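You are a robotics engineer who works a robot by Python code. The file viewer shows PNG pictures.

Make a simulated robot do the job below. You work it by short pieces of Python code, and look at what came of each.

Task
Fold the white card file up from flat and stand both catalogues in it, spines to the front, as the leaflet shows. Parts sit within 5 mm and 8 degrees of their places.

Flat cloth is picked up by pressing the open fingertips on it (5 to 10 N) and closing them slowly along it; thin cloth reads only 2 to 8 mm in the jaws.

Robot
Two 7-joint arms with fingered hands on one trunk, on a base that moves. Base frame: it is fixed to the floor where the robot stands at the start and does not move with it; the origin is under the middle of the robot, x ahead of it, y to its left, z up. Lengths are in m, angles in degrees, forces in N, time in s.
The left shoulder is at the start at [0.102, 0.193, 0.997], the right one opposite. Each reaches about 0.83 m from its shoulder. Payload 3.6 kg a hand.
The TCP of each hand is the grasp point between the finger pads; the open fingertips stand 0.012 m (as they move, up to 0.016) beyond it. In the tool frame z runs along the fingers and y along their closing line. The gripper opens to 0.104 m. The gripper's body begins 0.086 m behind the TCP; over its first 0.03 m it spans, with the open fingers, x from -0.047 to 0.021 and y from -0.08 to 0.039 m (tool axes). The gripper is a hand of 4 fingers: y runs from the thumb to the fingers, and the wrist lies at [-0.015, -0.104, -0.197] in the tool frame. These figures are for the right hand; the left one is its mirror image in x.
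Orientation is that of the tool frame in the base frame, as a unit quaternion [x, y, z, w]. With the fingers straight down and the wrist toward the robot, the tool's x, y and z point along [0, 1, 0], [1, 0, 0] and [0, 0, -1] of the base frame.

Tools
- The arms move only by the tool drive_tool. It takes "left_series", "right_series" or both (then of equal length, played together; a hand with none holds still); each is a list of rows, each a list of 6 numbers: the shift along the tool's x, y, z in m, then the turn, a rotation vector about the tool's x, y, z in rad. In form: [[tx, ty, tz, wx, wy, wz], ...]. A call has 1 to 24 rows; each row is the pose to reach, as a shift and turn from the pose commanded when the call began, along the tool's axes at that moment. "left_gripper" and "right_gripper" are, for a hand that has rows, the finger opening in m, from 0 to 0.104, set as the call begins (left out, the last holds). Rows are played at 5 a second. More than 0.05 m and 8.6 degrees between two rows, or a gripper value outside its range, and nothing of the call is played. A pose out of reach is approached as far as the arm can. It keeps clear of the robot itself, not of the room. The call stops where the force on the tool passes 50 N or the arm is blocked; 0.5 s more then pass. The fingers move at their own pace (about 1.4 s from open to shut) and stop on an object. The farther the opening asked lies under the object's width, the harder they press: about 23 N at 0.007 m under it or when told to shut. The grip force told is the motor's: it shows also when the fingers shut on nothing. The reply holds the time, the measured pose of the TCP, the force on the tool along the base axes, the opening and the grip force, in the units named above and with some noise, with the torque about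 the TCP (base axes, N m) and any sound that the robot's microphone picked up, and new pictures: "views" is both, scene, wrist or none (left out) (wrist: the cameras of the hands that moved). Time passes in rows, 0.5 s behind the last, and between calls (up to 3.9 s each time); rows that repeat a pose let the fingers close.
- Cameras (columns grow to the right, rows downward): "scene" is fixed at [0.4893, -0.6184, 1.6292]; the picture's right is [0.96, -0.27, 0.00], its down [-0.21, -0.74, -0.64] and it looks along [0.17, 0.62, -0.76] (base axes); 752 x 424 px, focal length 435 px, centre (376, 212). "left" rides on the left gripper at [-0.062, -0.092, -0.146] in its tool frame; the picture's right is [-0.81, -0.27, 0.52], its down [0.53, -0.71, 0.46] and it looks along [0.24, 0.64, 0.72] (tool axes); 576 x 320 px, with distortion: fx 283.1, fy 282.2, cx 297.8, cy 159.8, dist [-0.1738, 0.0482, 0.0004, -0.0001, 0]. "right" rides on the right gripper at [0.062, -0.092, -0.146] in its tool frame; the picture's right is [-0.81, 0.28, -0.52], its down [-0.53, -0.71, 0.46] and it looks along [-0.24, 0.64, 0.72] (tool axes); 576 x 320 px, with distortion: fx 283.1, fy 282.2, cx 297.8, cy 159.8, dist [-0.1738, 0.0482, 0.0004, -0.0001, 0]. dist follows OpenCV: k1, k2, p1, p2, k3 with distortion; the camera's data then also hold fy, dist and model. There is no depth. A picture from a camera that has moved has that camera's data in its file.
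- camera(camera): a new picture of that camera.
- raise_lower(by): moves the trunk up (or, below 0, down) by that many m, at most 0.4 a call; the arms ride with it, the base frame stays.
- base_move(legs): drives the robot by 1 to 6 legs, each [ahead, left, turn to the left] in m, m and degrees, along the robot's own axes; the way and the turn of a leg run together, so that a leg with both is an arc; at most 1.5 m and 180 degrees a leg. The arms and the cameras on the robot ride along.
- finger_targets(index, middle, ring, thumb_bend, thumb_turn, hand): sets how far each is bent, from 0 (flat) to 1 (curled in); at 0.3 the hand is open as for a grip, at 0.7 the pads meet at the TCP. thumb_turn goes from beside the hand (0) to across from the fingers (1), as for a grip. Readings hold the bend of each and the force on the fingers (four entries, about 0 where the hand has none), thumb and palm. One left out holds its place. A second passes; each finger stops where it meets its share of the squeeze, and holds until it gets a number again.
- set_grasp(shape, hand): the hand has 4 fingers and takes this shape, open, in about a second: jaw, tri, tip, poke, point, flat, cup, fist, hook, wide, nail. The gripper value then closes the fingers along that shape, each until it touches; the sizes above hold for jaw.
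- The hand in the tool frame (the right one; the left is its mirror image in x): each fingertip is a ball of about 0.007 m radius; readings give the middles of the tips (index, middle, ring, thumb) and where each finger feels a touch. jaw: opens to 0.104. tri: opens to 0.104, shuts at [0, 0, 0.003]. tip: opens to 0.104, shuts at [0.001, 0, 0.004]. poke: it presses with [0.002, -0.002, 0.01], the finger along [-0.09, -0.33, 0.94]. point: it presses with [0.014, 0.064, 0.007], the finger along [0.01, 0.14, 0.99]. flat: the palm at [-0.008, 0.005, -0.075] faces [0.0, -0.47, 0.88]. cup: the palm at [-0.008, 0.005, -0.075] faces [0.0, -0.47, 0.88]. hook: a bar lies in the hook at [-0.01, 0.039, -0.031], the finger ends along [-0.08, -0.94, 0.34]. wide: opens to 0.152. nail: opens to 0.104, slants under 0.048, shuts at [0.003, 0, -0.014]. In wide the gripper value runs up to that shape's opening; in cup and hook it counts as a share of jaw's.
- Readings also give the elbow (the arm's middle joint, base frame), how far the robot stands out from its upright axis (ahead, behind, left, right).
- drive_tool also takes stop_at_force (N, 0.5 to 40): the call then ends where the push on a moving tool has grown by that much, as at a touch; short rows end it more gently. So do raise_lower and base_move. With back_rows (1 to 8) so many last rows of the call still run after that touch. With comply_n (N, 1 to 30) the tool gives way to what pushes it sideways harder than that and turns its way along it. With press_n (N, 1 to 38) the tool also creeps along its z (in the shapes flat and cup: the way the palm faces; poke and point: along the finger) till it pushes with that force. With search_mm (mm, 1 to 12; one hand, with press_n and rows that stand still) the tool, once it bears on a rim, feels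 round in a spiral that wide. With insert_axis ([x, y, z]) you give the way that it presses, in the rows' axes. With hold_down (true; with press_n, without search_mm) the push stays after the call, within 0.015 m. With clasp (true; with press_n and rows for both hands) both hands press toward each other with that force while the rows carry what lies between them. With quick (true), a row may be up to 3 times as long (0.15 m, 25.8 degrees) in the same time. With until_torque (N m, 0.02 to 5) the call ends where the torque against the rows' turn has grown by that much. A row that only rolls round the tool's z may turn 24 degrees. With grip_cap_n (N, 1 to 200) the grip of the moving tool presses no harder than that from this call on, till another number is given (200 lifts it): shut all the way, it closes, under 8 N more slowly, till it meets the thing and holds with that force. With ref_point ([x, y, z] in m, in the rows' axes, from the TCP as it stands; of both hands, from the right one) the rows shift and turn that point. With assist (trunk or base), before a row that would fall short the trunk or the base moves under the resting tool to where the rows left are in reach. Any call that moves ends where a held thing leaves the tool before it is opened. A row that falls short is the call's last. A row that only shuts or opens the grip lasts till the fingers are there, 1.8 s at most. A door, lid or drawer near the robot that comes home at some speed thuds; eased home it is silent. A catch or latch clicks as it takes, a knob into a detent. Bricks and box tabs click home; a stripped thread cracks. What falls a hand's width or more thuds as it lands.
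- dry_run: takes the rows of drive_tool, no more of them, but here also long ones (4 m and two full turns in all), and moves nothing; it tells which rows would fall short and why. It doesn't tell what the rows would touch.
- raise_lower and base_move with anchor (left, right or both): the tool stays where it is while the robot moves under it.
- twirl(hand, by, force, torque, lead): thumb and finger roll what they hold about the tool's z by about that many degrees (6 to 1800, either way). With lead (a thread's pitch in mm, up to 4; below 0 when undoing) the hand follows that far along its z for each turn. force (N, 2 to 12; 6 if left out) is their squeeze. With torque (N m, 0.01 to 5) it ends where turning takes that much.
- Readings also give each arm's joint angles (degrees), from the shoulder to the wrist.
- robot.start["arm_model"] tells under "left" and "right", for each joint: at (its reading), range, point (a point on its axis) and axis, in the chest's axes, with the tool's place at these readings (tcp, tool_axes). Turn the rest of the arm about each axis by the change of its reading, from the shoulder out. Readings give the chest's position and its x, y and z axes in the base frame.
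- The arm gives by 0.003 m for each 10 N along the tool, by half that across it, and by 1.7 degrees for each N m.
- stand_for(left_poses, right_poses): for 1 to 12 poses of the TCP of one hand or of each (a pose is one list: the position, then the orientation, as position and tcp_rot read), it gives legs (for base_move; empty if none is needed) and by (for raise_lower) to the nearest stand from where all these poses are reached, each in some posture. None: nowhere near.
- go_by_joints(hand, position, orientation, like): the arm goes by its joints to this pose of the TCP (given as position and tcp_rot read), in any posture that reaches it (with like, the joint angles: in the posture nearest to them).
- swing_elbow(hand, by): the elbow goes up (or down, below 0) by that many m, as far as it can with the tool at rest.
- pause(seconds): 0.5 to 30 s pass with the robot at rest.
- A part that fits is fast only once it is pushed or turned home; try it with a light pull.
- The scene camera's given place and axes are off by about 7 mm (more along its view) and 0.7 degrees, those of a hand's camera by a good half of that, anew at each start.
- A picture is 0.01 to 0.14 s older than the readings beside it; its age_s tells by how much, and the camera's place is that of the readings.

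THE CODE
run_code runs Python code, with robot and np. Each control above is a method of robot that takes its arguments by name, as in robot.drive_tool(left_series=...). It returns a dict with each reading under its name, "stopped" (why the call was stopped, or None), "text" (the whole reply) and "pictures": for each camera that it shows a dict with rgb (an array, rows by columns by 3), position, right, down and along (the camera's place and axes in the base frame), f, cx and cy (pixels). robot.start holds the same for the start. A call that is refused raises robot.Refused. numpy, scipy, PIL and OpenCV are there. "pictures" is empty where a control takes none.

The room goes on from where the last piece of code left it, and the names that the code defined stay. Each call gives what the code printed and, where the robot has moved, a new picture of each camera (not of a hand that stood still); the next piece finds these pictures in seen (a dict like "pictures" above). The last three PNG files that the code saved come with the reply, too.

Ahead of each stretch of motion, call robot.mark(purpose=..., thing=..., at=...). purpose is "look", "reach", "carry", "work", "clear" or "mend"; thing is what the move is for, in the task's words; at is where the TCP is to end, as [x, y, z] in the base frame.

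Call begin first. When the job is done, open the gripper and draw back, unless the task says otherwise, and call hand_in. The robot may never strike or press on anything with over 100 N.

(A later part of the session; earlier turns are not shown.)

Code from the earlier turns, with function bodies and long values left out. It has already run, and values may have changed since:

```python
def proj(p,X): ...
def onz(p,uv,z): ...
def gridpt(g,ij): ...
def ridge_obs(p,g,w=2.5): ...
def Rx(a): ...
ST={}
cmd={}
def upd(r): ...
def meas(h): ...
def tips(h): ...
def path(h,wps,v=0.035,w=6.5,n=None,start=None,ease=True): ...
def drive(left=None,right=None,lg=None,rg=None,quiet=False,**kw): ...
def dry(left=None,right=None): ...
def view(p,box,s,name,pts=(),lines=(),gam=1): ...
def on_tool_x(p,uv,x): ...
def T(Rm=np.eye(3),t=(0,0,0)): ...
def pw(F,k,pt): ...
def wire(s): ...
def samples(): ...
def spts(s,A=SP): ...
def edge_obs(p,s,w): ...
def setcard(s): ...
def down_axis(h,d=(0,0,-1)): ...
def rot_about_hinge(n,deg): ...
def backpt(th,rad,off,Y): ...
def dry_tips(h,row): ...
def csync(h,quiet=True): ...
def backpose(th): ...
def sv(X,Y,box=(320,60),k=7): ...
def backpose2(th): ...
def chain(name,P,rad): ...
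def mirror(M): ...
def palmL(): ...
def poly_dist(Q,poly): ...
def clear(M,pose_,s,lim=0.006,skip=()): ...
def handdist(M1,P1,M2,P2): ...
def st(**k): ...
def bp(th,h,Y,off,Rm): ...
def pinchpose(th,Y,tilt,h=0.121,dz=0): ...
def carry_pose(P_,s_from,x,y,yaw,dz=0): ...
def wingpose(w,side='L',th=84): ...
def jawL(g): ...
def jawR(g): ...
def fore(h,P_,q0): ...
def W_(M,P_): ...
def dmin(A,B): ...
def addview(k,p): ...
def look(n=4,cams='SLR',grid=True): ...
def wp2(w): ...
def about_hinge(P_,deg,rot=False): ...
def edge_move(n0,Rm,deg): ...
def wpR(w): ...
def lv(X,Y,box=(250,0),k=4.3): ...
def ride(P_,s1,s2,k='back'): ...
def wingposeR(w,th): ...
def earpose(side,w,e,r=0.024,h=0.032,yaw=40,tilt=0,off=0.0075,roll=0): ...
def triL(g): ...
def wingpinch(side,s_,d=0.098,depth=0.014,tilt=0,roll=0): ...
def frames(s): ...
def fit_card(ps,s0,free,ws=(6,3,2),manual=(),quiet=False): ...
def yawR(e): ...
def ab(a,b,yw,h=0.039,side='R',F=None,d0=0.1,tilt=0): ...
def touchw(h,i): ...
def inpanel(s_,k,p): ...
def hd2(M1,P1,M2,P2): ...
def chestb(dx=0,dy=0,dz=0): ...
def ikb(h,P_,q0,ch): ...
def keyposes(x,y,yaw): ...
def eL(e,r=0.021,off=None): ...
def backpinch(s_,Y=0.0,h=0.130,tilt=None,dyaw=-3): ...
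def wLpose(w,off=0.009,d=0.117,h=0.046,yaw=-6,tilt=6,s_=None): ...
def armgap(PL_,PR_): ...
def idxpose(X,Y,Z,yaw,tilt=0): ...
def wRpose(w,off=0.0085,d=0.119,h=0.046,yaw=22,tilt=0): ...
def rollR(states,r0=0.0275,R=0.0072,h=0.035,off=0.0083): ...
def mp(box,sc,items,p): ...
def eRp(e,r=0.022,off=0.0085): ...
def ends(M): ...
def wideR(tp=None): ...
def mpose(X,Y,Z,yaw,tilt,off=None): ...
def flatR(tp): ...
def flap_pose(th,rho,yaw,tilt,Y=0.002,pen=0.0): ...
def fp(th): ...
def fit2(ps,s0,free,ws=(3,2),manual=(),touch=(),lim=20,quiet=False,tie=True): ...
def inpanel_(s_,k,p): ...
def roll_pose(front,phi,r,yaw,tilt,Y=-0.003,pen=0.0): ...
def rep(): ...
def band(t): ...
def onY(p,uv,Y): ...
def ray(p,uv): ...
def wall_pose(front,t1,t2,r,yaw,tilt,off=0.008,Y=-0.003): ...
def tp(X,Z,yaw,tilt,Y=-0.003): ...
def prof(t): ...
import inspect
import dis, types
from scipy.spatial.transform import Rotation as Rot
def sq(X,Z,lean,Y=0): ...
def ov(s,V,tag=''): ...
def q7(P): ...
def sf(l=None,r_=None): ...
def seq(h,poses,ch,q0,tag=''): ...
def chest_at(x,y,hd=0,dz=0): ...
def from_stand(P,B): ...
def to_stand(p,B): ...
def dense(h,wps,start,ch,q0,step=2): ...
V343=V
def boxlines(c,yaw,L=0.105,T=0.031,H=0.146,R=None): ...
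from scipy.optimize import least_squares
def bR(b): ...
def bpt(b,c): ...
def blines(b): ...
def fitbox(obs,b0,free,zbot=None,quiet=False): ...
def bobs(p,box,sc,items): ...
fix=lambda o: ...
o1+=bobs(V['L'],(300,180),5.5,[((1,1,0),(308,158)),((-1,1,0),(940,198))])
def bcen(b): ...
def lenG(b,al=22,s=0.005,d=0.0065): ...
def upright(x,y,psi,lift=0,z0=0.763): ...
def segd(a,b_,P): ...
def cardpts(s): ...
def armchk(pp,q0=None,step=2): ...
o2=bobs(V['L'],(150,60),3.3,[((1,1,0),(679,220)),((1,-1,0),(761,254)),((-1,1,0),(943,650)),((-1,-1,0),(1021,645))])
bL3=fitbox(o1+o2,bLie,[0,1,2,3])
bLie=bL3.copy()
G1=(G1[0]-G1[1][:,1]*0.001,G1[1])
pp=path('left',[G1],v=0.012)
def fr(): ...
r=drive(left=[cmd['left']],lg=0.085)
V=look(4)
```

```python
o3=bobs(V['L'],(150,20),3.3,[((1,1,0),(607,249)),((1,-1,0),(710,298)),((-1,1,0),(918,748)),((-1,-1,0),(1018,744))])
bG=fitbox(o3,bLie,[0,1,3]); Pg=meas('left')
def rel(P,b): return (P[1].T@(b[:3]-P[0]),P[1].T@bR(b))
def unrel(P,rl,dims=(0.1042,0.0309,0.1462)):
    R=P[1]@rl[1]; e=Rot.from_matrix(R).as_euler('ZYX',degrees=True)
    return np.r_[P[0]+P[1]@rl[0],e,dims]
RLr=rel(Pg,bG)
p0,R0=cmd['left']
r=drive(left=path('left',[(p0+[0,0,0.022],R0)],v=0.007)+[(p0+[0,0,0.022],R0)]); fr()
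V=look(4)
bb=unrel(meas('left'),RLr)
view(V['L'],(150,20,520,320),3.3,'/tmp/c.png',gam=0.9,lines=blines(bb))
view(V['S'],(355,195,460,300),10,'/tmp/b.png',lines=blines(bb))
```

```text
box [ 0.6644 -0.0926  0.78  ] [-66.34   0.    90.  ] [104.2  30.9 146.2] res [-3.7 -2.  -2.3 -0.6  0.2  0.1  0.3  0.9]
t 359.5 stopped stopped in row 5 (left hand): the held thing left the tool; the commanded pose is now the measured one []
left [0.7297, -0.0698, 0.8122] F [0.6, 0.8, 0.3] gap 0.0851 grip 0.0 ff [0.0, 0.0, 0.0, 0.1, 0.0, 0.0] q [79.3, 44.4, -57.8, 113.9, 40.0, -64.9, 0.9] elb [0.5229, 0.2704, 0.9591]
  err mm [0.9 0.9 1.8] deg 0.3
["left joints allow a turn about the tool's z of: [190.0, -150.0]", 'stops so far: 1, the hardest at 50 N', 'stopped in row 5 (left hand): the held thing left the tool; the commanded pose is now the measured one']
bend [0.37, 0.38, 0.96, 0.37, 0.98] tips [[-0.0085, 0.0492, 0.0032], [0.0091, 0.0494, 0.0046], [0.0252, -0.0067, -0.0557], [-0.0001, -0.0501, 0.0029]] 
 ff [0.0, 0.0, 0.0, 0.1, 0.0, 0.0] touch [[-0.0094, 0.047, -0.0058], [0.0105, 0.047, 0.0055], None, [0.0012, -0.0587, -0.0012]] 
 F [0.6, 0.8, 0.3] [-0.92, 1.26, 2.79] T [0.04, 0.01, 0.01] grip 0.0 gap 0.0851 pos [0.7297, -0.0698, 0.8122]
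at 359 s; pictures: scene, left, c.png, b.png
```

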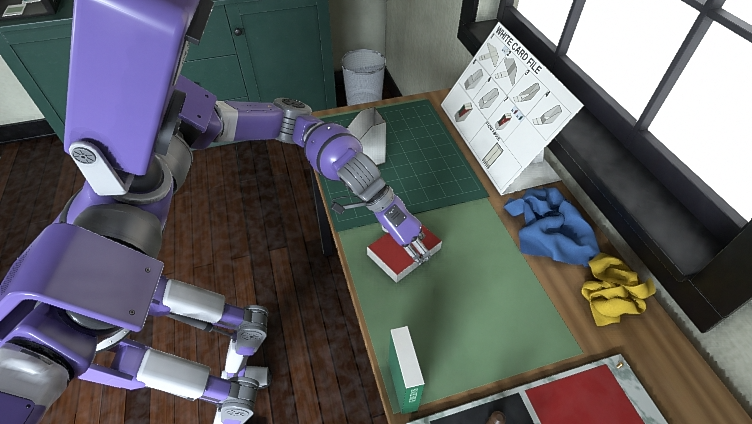

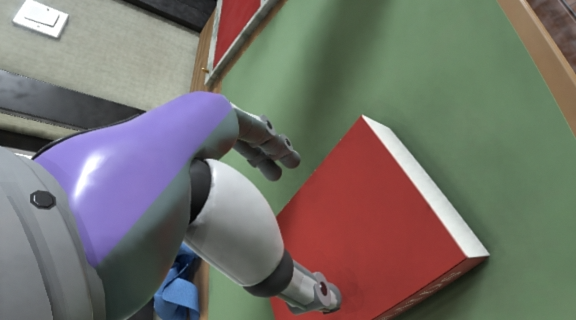

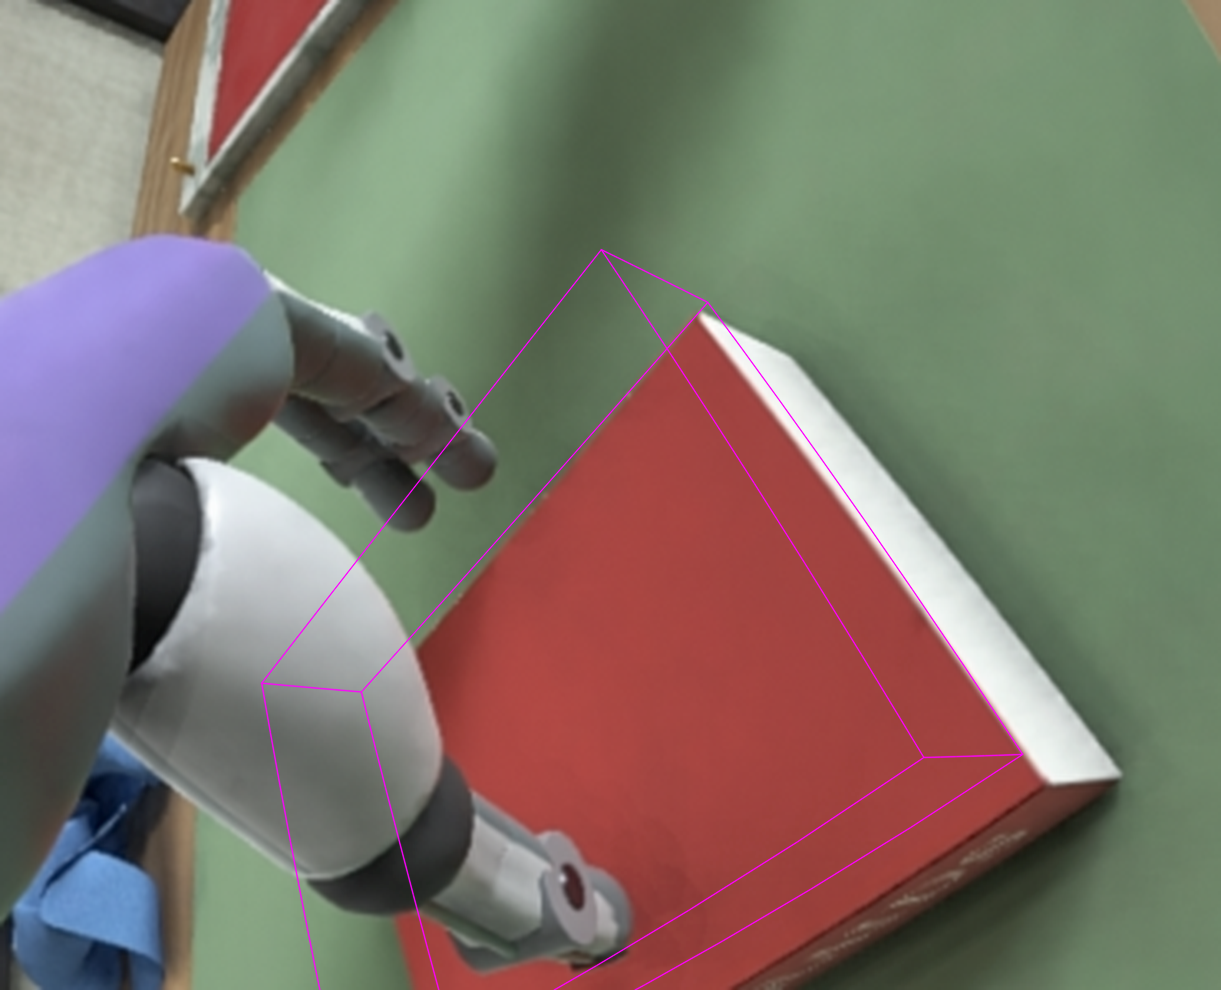

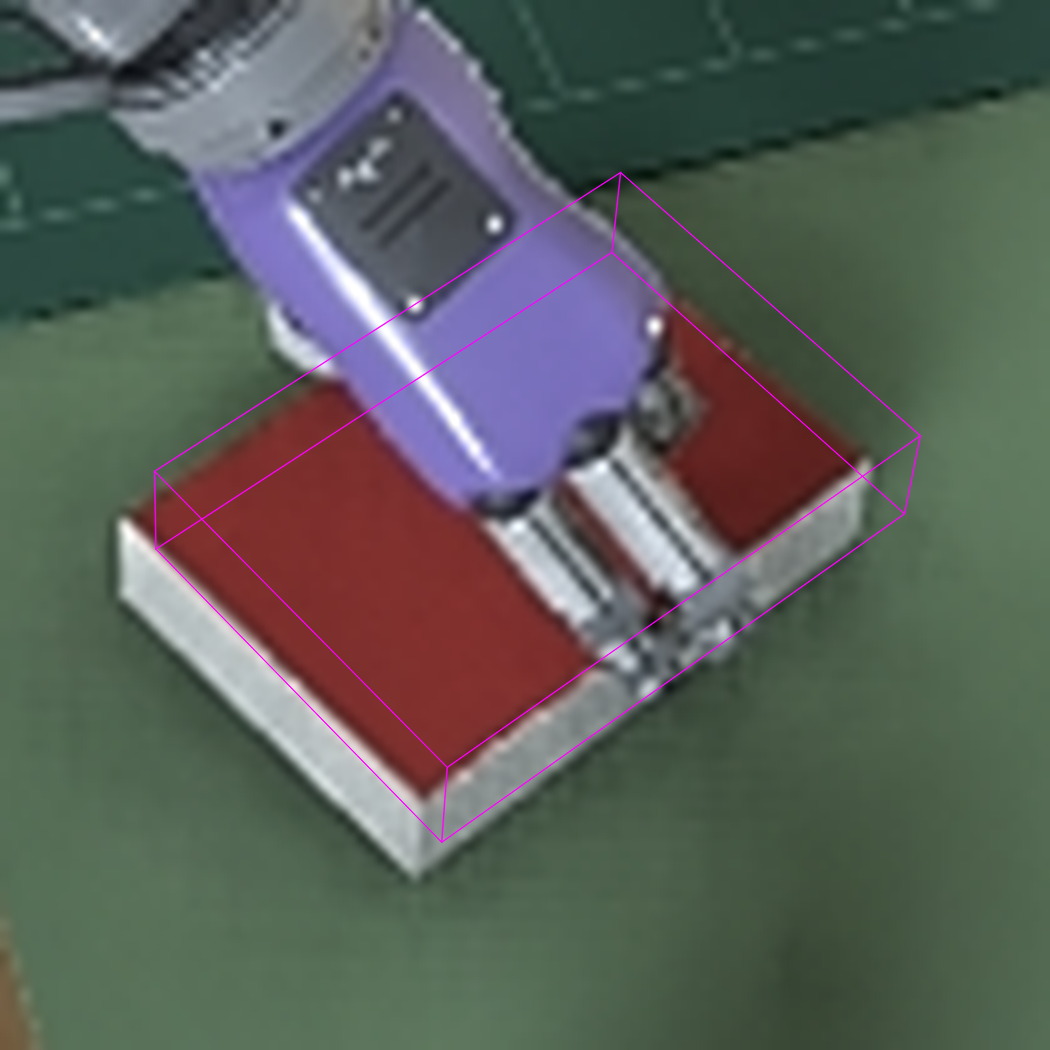

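```python
o4=bobs(V['L'],(150,20),3.3,[((1,1,0),(699,312)),((1,-1,0),(790,356)),((-1,1,0),(1047,784)),((-1,-1,0),(1120,776))])
o5=bobs(V['S'],(355,195),10,[((-1,1,0),(120,518)),((-1,-1,0),(120,595)),((1,1,0),(424,800)),((1,-1,0),(416,880)),((1,1,1),(870,458))])
bA=fitbox(o4+o5,bLie,[0,1,2,3]); bB=fitbox(o4+o5,np.r_[bLie[:2],0.777,bLie[3:]],[0,1,3]); bC=fitbox(o4+o5,np.r_[bLie[:2],0.777,bLie[3:]],[0,1,3,6,7,8])
print(bcen(bA).round(4),bcen(bB).round(4),bcen(bC).round(4))
csync('left',quiet=False)
```

```text
box [ 0.6623 -0.0851  0.7792] [-64.65   0.    90.  ] [104.2  30.9 146.2] res [-0.2 -0.3 -0.2  0.2  0.5 -0.2  0.1  0.5  0.6  0.   0.8 -0.2  0.   0.5
  0.2 -0.4  0.3  0.6]
box [ 0.6632 -0.0854  0.777 ] [-64.64   0.    90.  ] [104.2  30.9 146.2] res [ 0.9  1.1  0.6  1.3  0.4 -0.6 -0.3  0.1  1.   0.6  1.1  0.3  0.3  1.
  0.6  0.1  0.6  1.1]
box [ 0.6633 -0.0856  0.777 ] [-64.65   0.    90.  ] [105.1  31.7 145.6] res [ 0.   0.2  0.4  0.8  0.3 -0.3  0.1  0.4  1.   0.5  1.1  0.4  0.6  1.1
  0.8  0.4  0.6  1.4]
[ 0.7284 -0.0538  0.7792] [ 0.7292 -0.054   0.777 ] [ 0.7291 -0.0545  0.777 ]
left cmd-meas mm [-0.9 -0.5 -0.8] deg [-0.02 -0.07  0.08]
at 359 s; pictures: scene
```

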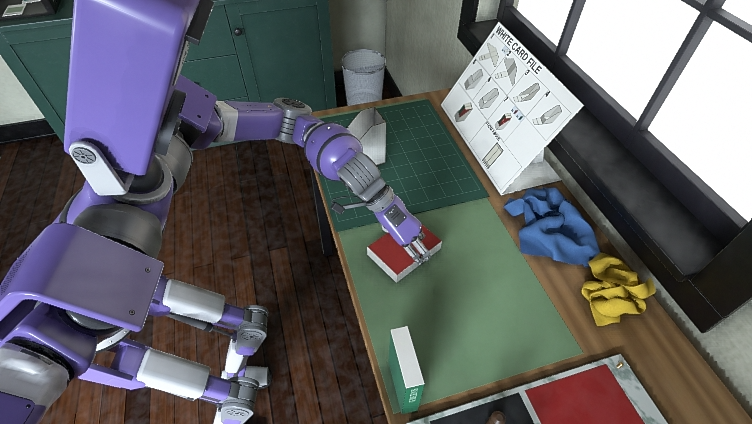

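```python
bLie=bA.copy(); bLie[2]=0.7775
G=lenG(bLie,al=19,s=0.004,d=0.0115)
Rt=G[1]@Rx(2.0)   # thumb side lower
print('thumb/finger z',(Rt@np.array([0,-0.056,0.002]))[2].round(4),(Rt@np.array([0,0.058,0.004]))[2].round(4))
if (Rt@np.array([0,-0.056,0]))[2]>0: Rt=G[1]@Rx(-2.0)
G1=(G[0]-G[1][:,1]*0.0005,Rt)
print('tips z',[(G1[0]+Rt@np.array(t))[2].round(4) for t in ([-0.008,0.058,0.003],[0.0095,0.058,0.0045],[0.001,-0.057,0.002])])
robot.mark(purpose='mend',thing='red catalogue',at=G1[0].round(4).tolist())
r=robot.finger_targets(index=0.2,middle=0.2,thumb_bend=0.16,hand='left'); upd(r); print(ST['left_bend'],ST['left_fingertips'])
pp=path('left',[(G1[0]+[0,0,0.024],G1[1]),(G1[0]+[0,0,0.012],G1[1]),G1],v=0.010)
r=drive(left=pp,stop_at_force=4); fr()
if r['stopped'] is None:
    r=drive(left=[cmd['left']],lg=0.085); fr()
    print([None if touchw('left',i) is None else touchw('left',i).round(4).tolist() for i in range(4)]); print(np.round(tips('left'),4))
V=look(4)
view(V['L'],(150,20,520,320),3.3,'/tmp/c.png',gam=0.9,lines=blines(bA))
```

```text
thumb/finger z -0.0 -0.0057
tips z [np.float64(0.7779), np.float64(0.7822), np.float64(0.778)]
[0.23, 0.2, 0.95, 0.08, 0.98] [[-0.0074, 0.0696, -0.0028], [0.0108, 0.0762, -0.0003], [0.0257, -0.007, -0.0548], [0.0032, -0.0698, -0.0028]]
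t 362.7 stopped None []
left [0.7254, -0.0551, 0.7824] F [-0.3, -0.5, 0.5] gap 0.1293 grip 0.1 ff [0.1, 0.0, 0.0, 0.0, 0.0, 0.0] q [74.0, 47.4, -56.7, 112.9, 39.8, -58.2, 1.7] elb [0.5056, 0.284, 0.955]
  err mm [ 0.8 -0.   1. ] deg 0.1
["left joints allow a turn about the tool's z of: [190.0, -160.0]", 'stops so far: 1, the hardest at 50 N']
bend [0.19, 0.2, 0.95, 0.08, 0.98] tips [[-0.0078, 0.073, -0.0039], [0.0112, 0.0766, 0.0006], [0.0257, -0.007, -0.0548], [0.0032, -0.0698, -0.0028]] 
 ff [0.1, 0.0, 0.0, 0.0, 0.0, 0.0] touch [[-0.0094, 0.047, -0.0058], [0.0105, 0.047, 0.0055], None, [0.0012, -0.0587, -0.0012]] 
 F [-0.3, -0.5, 0.5] [0.08, -0.06, -0.14] T [0.0, 0.03, -0.01] grip 0.1 gap 0.1293 pos [0.7254, -0.0551, 0.7824]
t 363.4 stopped None []
left [0.7257, -0.0548, 0.7844] F [0.6, -0.7, 1.8] gap 0.1005 grip 5.3 ff [5.6, 0.5, 0.1, 0.0, 5.2, 0.2] q [74.1, 47.5, -56.6, 112.9, 39.9, -58.2, 1.7] elb [0.5045, 0.285, 0.9501]
  err mm [1.1 0.3 3. ] deg 0.2
["left joints allow a turn about the tool's z of: [190.0, -160.0]", 'stops so far: 1, the hardest at 50 N']
bend [0.29, 0.31, 0.95, 0.16, 0.97] tips [[-0.0091, 0.0614, 0.0019], [0.0088, 0.058, 0.0041], [0.0257, -0.007, -0.0548], [0.0014, -0.0642, -0.0002]] 
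 ff [5.6, 0.5, 0.1, 0.0, 5.2, 0.2] touch [[-0.0112, 0.0531, -0.012], [0.009, 0.0524, 0.0041], None, [-0.001, -0.0524, -0.0113]] 
 F [0.6, -0.7, 1.8] [0.26, 0.59, 1.32] T [-0.11, -0.04, -0.02] grip 5.3 gap 0.1005 pos [0.7257, -0.0548, 0.7844]
[[0.7346, -0.1088, 0.794], [0.7566, -0.0983, 0.7853], None, [0.6995, -0.0088, 0.7929]]
[[ 0.7442 -0.114   0.7819]
 [ 0.7587 -0.1035  0.7855]
 [ 0.7277 -0.0438  0.8443]
 [ 0.7     0.004   0.7827]]
Traceback (most recent call last):
  File "code56", line 11, in look
    q,c,m=fit_cam(p,its=2,sg=np.array([.0008,.0008,.0008,.002,.002,.002]))
          ~~~~~~~^^^^^^^^^^^^^^^^^^^^^^^^^^^^^^^^^^^^^^^^^^^^^^^^^^^^^^^^^
  File "code12", line 7, in fit_cam
    o=ridge_obs(corr(p,c),g,w=4 if it==0 else 2.5)
  File "code5", line 40, in ridge_obs
    W=gridpt(g,[ij,ij+d])
  File "code5", line 19, in gridpt
    ij=np.array(ij,float).reshape(-1,2)*0.05; c,s=np.cos(g[3]),np.sin(g[3])
                                                         ~^^^
IndexError: tuple index out of range
at 363 s; pictures: scene, left
```

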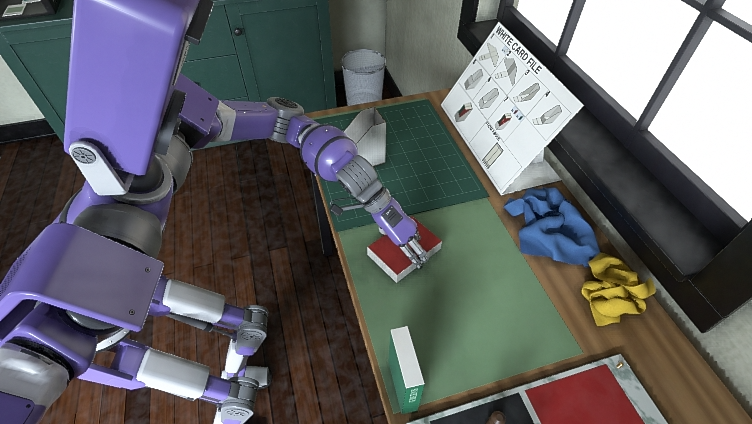

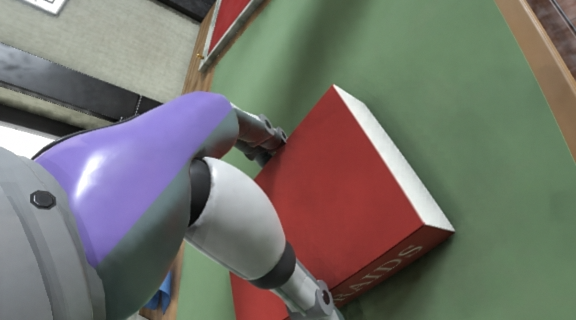

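```python
r=robot.pause(seconds=0.8); upd(r); fr()
print([None if touchw('left',i) is None else touchw('left',i).round(4).tolist() for i in range(4)]); print(np.round(tips('left'),4))
for k,v in list(globals().items()):
    try:
        a=np.array(v,float)
        if a.ndim==1 and 4<=len(a)<=6 and 0.5<a[0]<1.1 and 0.755<a[2]<0.77: print(k,a)
    except Exception: pass
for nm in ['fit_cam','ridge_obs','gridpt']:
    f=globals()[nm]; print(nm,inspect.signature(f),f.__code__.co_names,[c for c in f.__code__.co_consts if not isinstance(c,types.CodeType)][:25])
```

```text
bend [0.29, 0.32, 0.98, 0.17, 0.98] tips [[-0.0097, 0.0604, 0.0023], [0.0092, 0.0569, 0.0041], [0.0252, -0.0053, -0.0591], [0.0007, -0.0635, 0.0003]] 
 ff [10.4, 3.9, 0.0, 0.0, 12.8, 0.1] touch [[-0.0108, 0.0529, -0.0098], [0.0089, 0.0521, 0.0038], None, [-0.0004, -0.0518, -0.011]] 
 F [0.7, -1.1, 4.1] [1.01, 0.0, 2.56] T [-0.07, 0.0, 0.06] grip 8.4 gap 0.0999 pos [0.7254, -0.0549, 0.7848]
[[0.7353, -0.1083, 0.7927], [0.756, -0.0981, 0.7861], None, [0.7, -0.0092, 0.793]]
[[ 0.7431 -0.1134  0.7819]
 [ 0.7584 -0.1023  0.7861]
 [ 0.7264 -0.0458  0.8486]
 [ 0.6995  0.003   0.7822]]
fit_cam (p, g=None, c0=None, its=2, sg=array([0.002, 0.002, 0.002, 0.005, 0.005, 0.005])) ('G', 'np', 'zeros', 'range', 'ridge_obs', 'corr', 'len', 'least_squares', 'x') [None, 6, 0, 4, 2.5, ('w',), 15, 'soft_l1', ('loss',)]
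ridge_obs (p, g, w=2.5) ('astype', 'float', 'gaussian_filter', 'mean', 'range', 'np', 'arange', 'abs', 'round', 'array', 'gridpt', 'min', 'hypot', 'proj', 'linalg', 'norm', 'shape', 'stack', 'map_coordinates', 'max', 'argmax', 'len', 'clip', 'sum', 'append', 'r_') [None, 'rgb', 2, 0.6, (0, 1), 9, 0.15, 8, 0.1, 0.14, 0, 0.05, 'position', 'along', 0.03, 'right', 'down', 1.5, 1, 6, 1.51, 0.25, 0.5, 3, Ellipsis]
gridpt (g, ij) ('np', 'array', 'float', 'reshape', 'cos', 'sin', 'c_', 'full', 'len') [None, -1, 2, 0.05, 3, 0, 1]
at 364 s; pictures: scene
```

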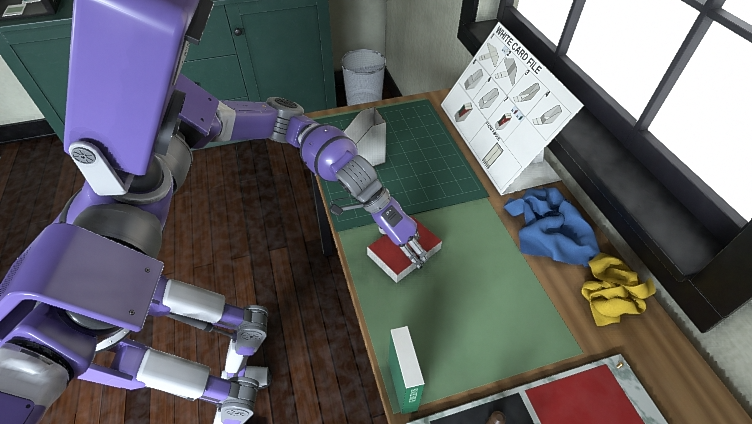

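```python
c0=onz(V343['L'],(680/2.2,297/2.2),0.7645).ravel(); c1=onz(V343['L'],(1018/6+195,33/6+180),0.7645).ravel(); print(c0,c1)
g=np.array([c0[0],c0[1],0.7645,0.0])
o=ridge_obs(V343['S'],g,4); print(type(o),len(o),np.shape(o[0]),o[0] if len(o) else None)
p0,R0=cmd['left']
r=drive(left=path('left',[(p0+[0,0,0.016],R0)],v=0.004)+[(p0+[0,0,0.016],R0)]*2); fr()
print([None if touchw('left',i) is None else touchw('left',i).round(4).tolist() for i in range(4)])
```

```text
[0.5929615  0.08345767 0.7645    ] [0.59232168 0.2307211  0.7645    ]
<class 'numpy.ndarray'> 634 (6,) [ 0.00000000e+00  1.15000000e+00  3.32959037e+02  2.04515370e+02
  9.62150334e-01 -2.72519239e-01]
t 366.0 stopped None []
left [0.724, -0.0546, 0.7978] F [-0.2, 0.1, -3.9] gap 0.0999 grip 21.3 ff [15.5, 9.6, 0.0, 0.0, 23.3, 0.1] q [75.3, 47.9, -55.9, 114.5, 41.3, -60.4, 1.9] elb [0.5069, 0.2857, 0.9552]
  err mm [-0.6  0.5  0.3] deg 0.2
["left joints allow a turn about the tool's z of: [190.0, -150.0]", 'stops so far: 1, the hardest at 50 N']
bend [0.32, 0.32, 1.0, 0.22, 0.97] tips [[-0.0087, 0.0581, 0.0028], [0.0076, 0.0556, 0.0039], [0.0252, -0.0043, -0.0638], [0.0004, -0.063, 0.0]] 
 ff [15.5, 9.6, 0.0, 0.0, 23.3, 0.1] touch [[-0.0098, 0.0527, -0.0092], [0.0078, 0.0528, 0.0037], None, [-0.0013, -0.0524, -0.0096]] 
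 F [-0.2, 0.1, -3.9] [-0.09, -0.05, -3.62] T [0.02, 0.0, 0.02] grip 21.3 gap 0.0999 pos [0.724, -0.0546, 0.7978]
[[0.7348, -0.1074, 0.8052], [0.7539, -0.099, 0.7987], None, [0.698, -0.0086, 0.8046]]
at 366 s; pictures: scene, left
```

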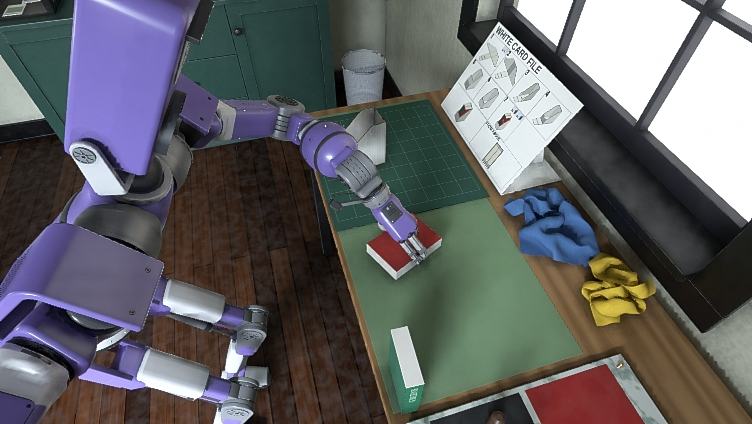

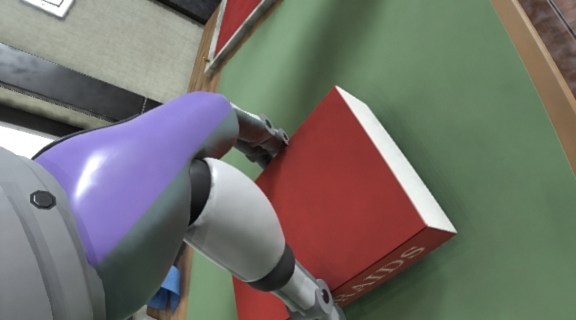

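```python
g=np.array([0.593,0.0815,0.7645,0.004])
for it in range(3):
    OB=[(p,ridge_obs(p,g,4 if it==0 else 2.5)) for p in (V343['S'],V343['L'])]
    def f(x):
        gg=np.array([x[0],x[1],x[3],x[2]]); out=[]
        for p,o in OB:
            uv=np.array(proj(p,gridpt(gg,o[:,:2])))[:,:2]; out.append(((uv-o[:,2:4])*o[:,4:6]).sum(1))
        return np.concatenate(out)
    s=least_squares(f,[g[0],g[1],g[3],g[2]],loss='soft_l1',f_scale=0.3); g=np.array([s.x[0],s.x[1],s.x[3],s.x[2]])
    print(g.round(5),[len(o) for _,o in OB],np.median(np.abs(s.fun)).round(2))
G=g.copy()
V=look(6)
view(V['L'],(200,60,480,320),4,'/tmp/c.png',gam=0.9)
view(V['S'],(355,195,460,300),10,'/tmp/b.png')
print(ST['time_s'])
```

```text
[0.59387 0.08056 0.76398 0.02247] [637, 219] 0.18
[0.59383 0.08058 0.76402 0.02194] [690, 255] 0.2
[0.59383 0.08058 0.76401 0.02196] [688, 253] 0.2
366.0
at 366 s; pictures: c.png, b.png
```

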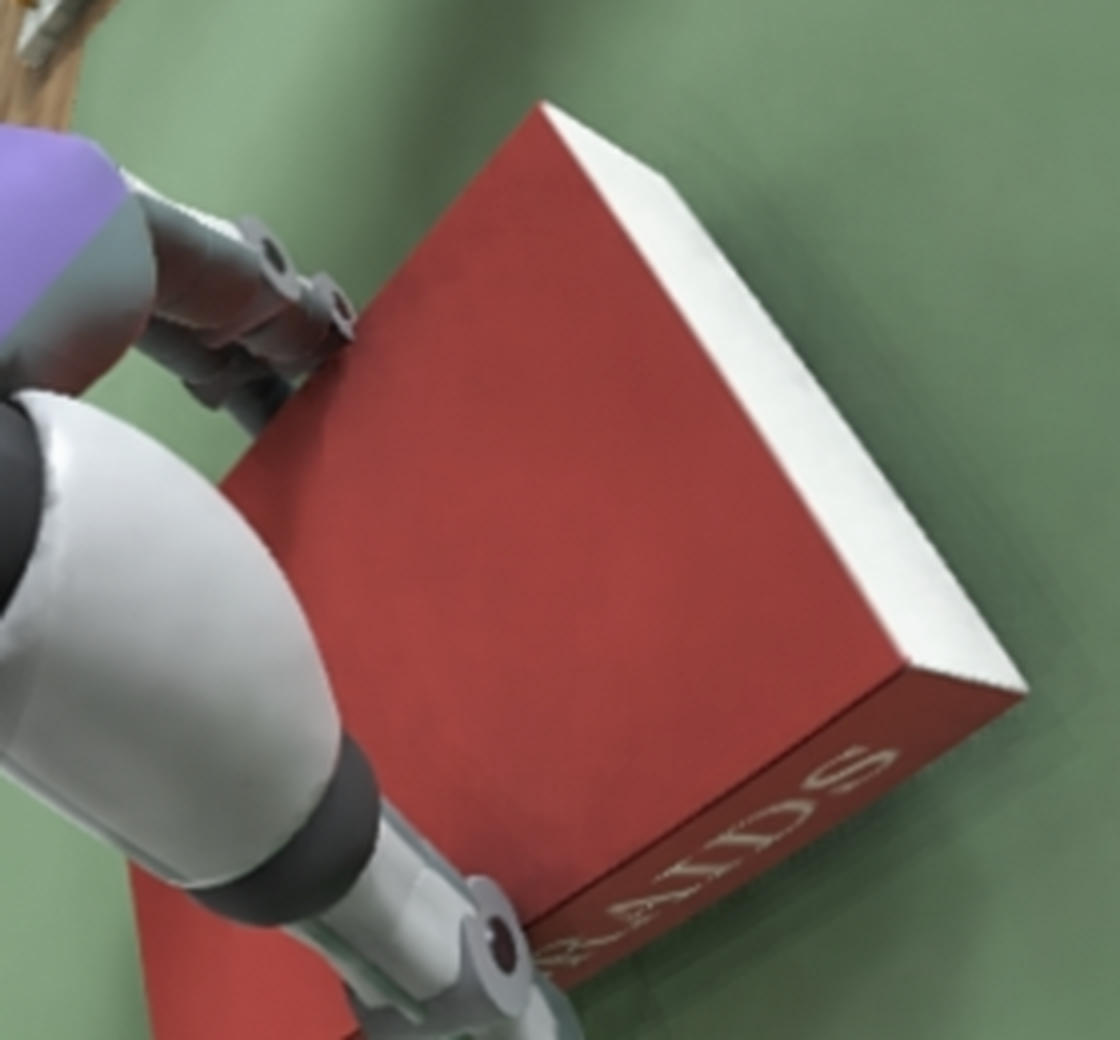

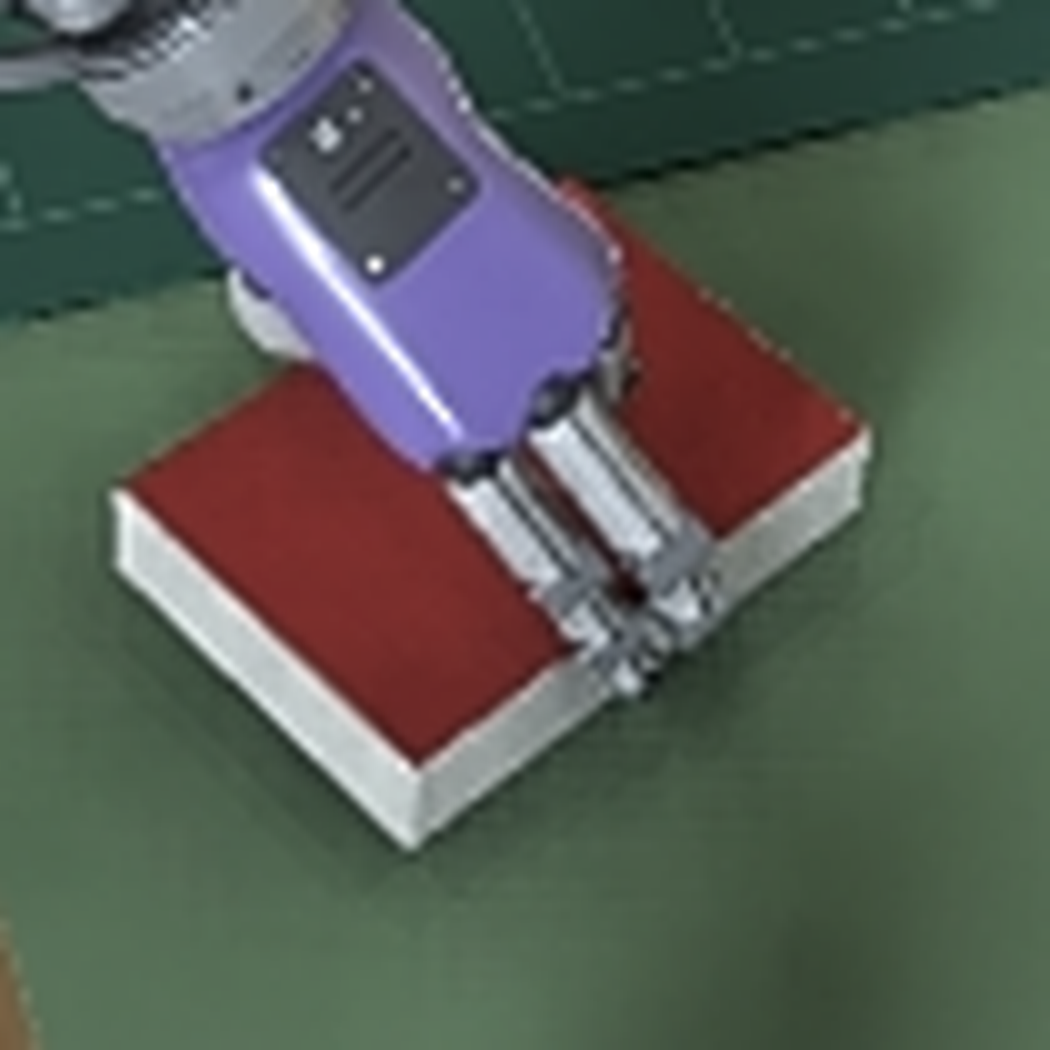

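```python
o4=bobs(V['L'],(200,60),4,[((1,1,0),(542,100)),((1,-1,0),(668,178)),((-1,1,0),(908,662)),((-1,-1,0),(1030,691))])
o5=bobs(V['S'],(355,195),10,[((-1,1,0),(113,490)),((-1,-1,0),(117,565)),((1,1,0),(420,768)),((1,-1,0),(413,852)),((1,1,1),(870,428)),((-1,1,1),(568,175)),((1,-1,1),(857,505))])
bH=fitbox(o4+o5,np.r_[bA[:2],0.79,bA[3:]],[0,1,2,3,4,5])
Pg=meas('left'); RLr=rel(Pg,bH); print(RLr[0].round(4),RLr[1].round(3))
def hand_for(b,rl):
    R=bR(b)@rl[1].T; return (b[:3]-R@rl[0],R)
def lowz(P,rl):
    R=P[1]@rl[1]; c=P[0]+P[1]@rl[0]
    return min((c+R@np.array([a*0.0521,b_*0.0155,-h*0.1462]))[2] for a in(-1,1) for b_ in(-1,1) for h in(0,1))
bU=upright(0.725,-0.10,-15,z0=0.763); G2=hand_for(bU,RLr); print(G2[0])
# keep the lowest corner about 12 mm over the pad all the way round
from scipy.spatial.transform import Slerp
S_=Slerp([0,1],Rot.from_matrix([cmd['left'][1],G2[1]])); n=19; pp=[]
for k in range(1,n+1):
    t=k/n; u=0.65*t+0.35*(0.5-0.5*np.cos(np.pi*t))
    R=S_(u).as_matrix(); p=cmd['left'][0]*(1-u)+G2[0]*u
    p[2]+=0.763+0.013-lowz((p,R),RLr); pp.append((p,R))
zz=np.array([cmd['left'][0][2]]+[p[0][2] for p in pp]); print(zz.round(4))
print([round(np.degrees(Rot.from_matrix(a[1].T@b_[1]).magnitude()),1) for a,b_ in zip([cmd['left']]+pp,pp)])
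armchk(pp,step=4); dry(left=pp)
```

```text
box [ 0.6596 -0.0845  0.7915] [-64.69   0.33  89.97] [104.2  30.9 146.2] res [-0.   0.  -1.   0.2  0.5 -0.3 -0.6  0.4  0.1 -0.2 -0.2 -0.2 -0.6  0.9
 -0.5 -0.3 -0.2  0.7 -0.4  0.4 -0.5  0.6]
[-0.0692 -0.     -0.017 ] [[-0.004  0.324 -0.946]
 [ 0.999  0.041  0.01 ]
 [ 0.042 -0.945 -0.324]]
[ 0.72711253 -0.09396913  0.83819457]
[0.7974 0.8026 0.8084 0.8147 0.8212 0.8278 0.8343 0.8404 0.846  0.8507
 0.8546 0.8575 0.8593 0.8601 0.86   0.8592 0.8577 0.8557 0.8535 0.8512]
[np.float64(3.7), np.float64(4.1), np.float64(4.6), np.float64(5.0), np.float64(5.4), np.float64(5.7), np.float64(6.0), np.float64(6.2), np.float64(6.3), np.float64(6.3), np.float64(6.3), np.float64(6.2), np.float64(6.0), np.float64(5.7), np.float64(5.4), np.float64(5.0), np.float64(4.6), np.float64(4.1), np.float64(3.7)]
0 [ 0.725 -0.057  0.803] [ 75.  48. -55. 114.  44. -60.   3.] 0.0 elb [0.51 0.29 0.96] wr [0.64 0.03 0.99] file-forearm 0.175 reach 0.378
4 [ 0.725 -0.064  0.828] [ 74.  49. -48. 111.  58. -55.   8.] 0.0 elb [0.5  0.29 0.96] wr [0.66 0.06 1.01] file-forearm 0.173 reach 0.39
8 [ 0.726 -0.073  0.851] [ 70.  50. -41. 107.  72. -49.  16.] 0.0 elb [0.49 0.3  0.96] wr [0.68 0.09 1.  ] file-forearm 0.16 reach 0.405
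12 [ 0.726 -0.083  0.86 ] [ 62.  49. -35. 103.  84. -40.  22.] 0.0 elb [0.47 0.3  0.94] wr [0.68 0.11 0.97] file-forearm 0.138 reach 0.418
16 [ 0.727 -0.091  0.856] [ 54.  46. -31. 101.  92. -32.  26.] 0.0 elb [0.45 0.3  0.91] wr [0.67 0.12 0.92] file-forearm 0.118 reach 0.427
18 [ 0.727 -0.094  0.851] [ 51.  44. -29. 100.  96. -29.  27.] 0.0 elb [0.44 0.29 0.9 ] wr [0.67 0.12 0.9 ] file-forearm 0.11 reach 0.431
every row is in reach
left fingertips at the last pose, as now bent (base frame): [[0.783, -0.112, 0.859], [0.782, -0.108, 0.843], [0.738, -0.026, 0.848], [0.667, -0.081, 0.849]]
at 366 s; pictures: scene
```

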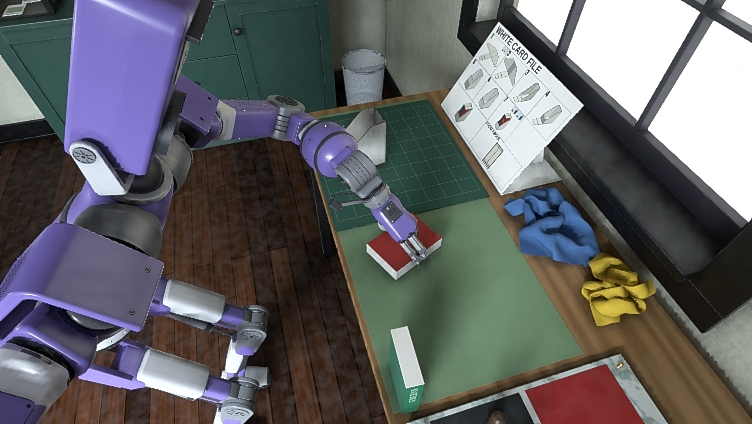

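```python
bU=upright(0.725,-0.12,-15,z0=0.763); G2=hand_for(bU,RLr)
S_=Slerp([0,1],Rot.from_matrix([cmd['left'][1],G2[1]])); n=18; pp=[]
for k in range(1,n+1):
    t=k/n; u=0.6*t+0.4*(0.5-0.5*np.cos(np.pi*t))
    R=S_(u).as_matrix(); p=cmd['left'][0]*(1-u)+G2[0]*u
    p[2]+=0.763+0.012-lowz((p,R),RLr); pp.append((p,R))
robot.mark(purpose='mend',thing='red catalogue',at=G2[0].round(4).tolist())
r=drive(left=pp); fr()
V=look(6); bb=unrel(meas('left'),RLr); print(bb.round(4))
view(V['L'],(200,60,480,320),4,'/tmp/c.png',gam=0.9,lines=blines(bb))
view(V['S'],(355,195,460,300),10,'/tmp/b.png',lines=blines(bb))
```

```text
t 370.1 stopped None []
left [0.7275, -0.1148, 0.8524] F [-0.7, -0.6, -3.3] gap 0.1002 grip 22.7 ff [15.9, 11.6, 0.1, 0.1, 26.9, 0.0] q [52.3, 41.5, -30.8, 100.0, 90.1, -28.4, 31.9] elb [0.4413, 0.2801, 0.8915]
  err mm [ 0.4 -0.8  2.2] deg 0.3
["left joints allow a turn about the tool's z of: [0.0, 0.0]", 'stops so far: 1, the hardest at 50 N']
bend [0.32, 0.32, 1.0, 0.3, 0.98] tips [[-0.0087, 0.0581, 0.0028], [0.0084, 0.0562, 0.0039], [0.0251, -0.0037, -0.0661], [0.0034, -0.0608, 0.0005]] 
 ff [15.9, 11.6, 0.1, 0.1, 26.9, 0.0] touch [[-0.009, 0.0518, -0.0078], [0.009, 0.0522, 0.0041], None, [0.0012, -0.053, -0.009]] 
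 F [-0.7, -0.6, -3.3] [-0.09, -0.05, -3.62] T [0.02, 0.02, -0.01] grip 22.7 gap 0.1002 pos [0.7275, -0.1148, 0.8524]
[  0.7253  -0.1205   0.9234 -14.7644  -0.1136  -0.2199   0.1042   0.0309
   0.1462]
at 370 s; pictures: scene, left, c.png, b.png
```

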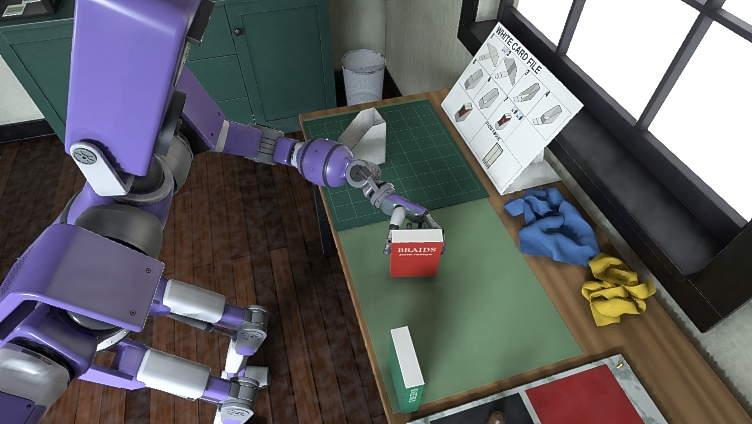

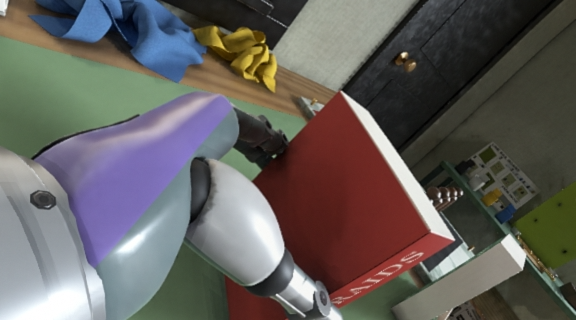

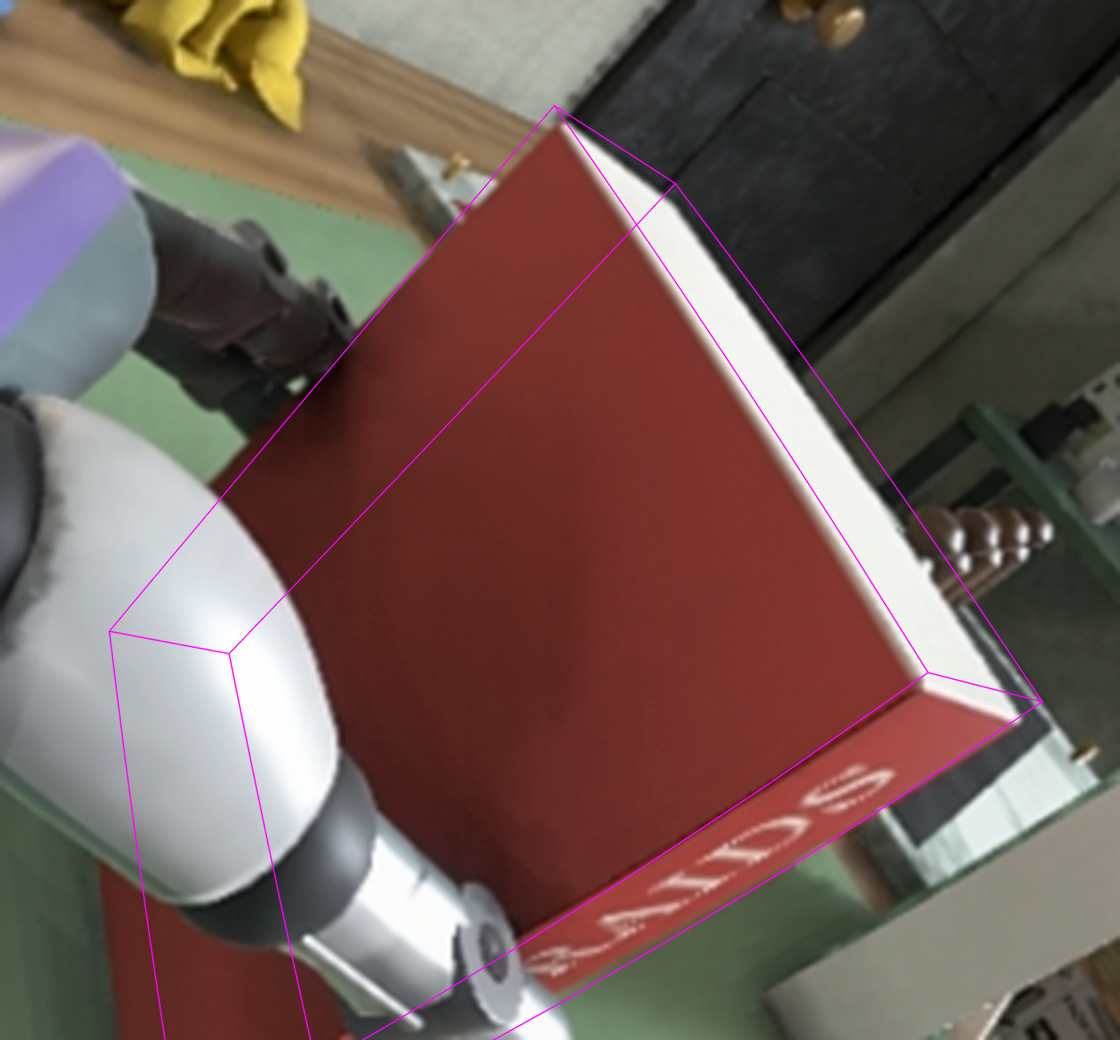

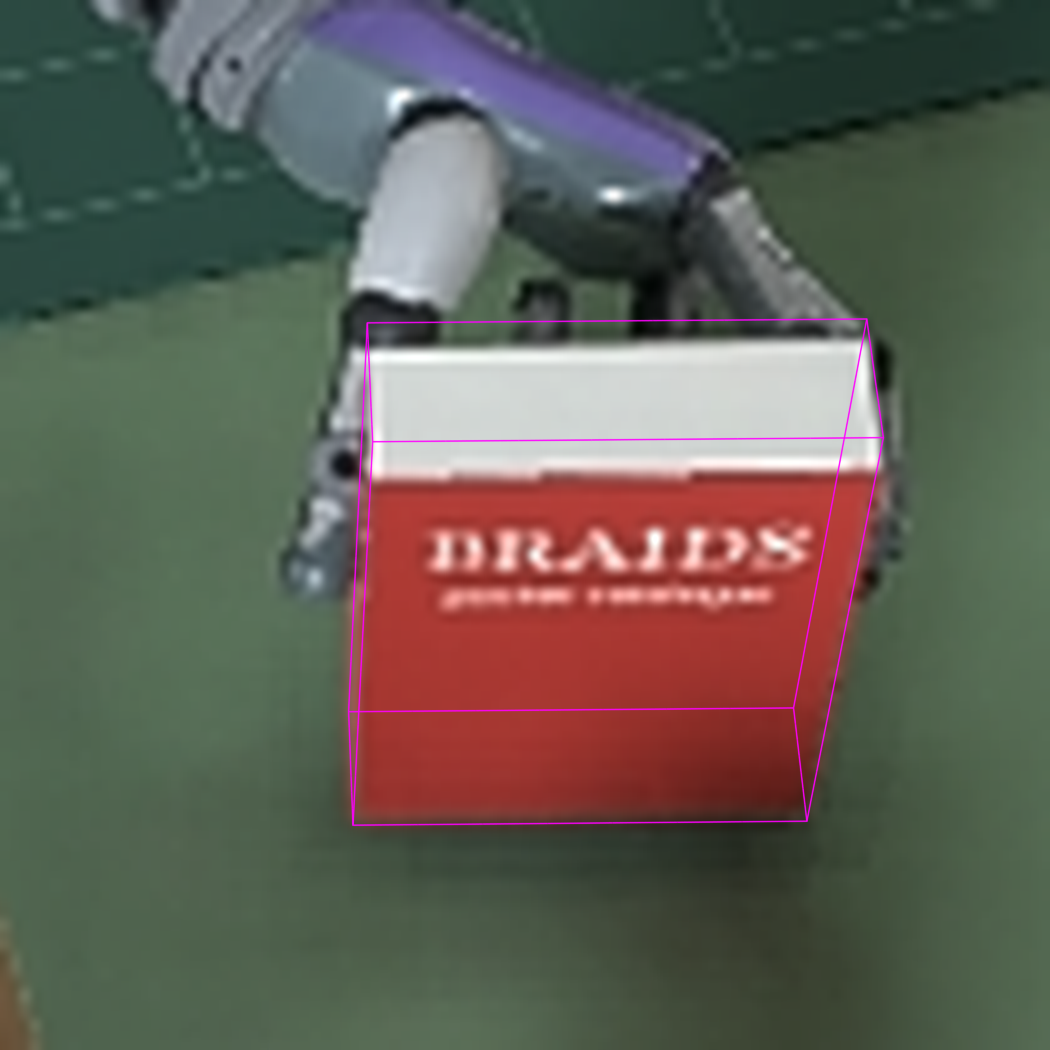

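```python
o4=bobs(V['L'],(200,60),4,[((1,1,0),(563,122)),((1,-1,0),(670,200)),((-1,1,0),(922,685)),((-1,-1,0),(1022,724))])
o5=bobs(V['S'],(355,195),10,[((-1,1,0),(365,348)),((-1,-1,0),(369,478)),((1,1,0),(868,340)),((1,-1,0),(884,471)),((-1,-1,1),(352,820)),((1,-1,1),(808,815))])
bH=fitbox(o4+o5,bb,[0,1,2,3,4,5])
RLr=rel(meas('left'),bH); print('lowest',lowz(meas('left'),RLr))
view(V['L'],(200,60,480,320),4,'/tmp/c.png',gam=0.9,lines=blines(bH))
view(V['S'],(355,195,460,300),10,'/tmp/b.png',lines=blines(bH))
```

```text
box [ 0.7249 -0.1245  0.9203] [-14.62  -0.53   3.05] [104.2  30.9 146.2] res [-0.3  0.2  0.7  1.2  0.1  0.6 -0.1 -0.9  0.4 -0.2  0.6 -0.8  0.2 -0.1
  0.2 -0.8  0.6 -0.2  0.2 -0.3]
lowest 0.7730316576147849
at 370 s; pictures: c.png, b.png
```

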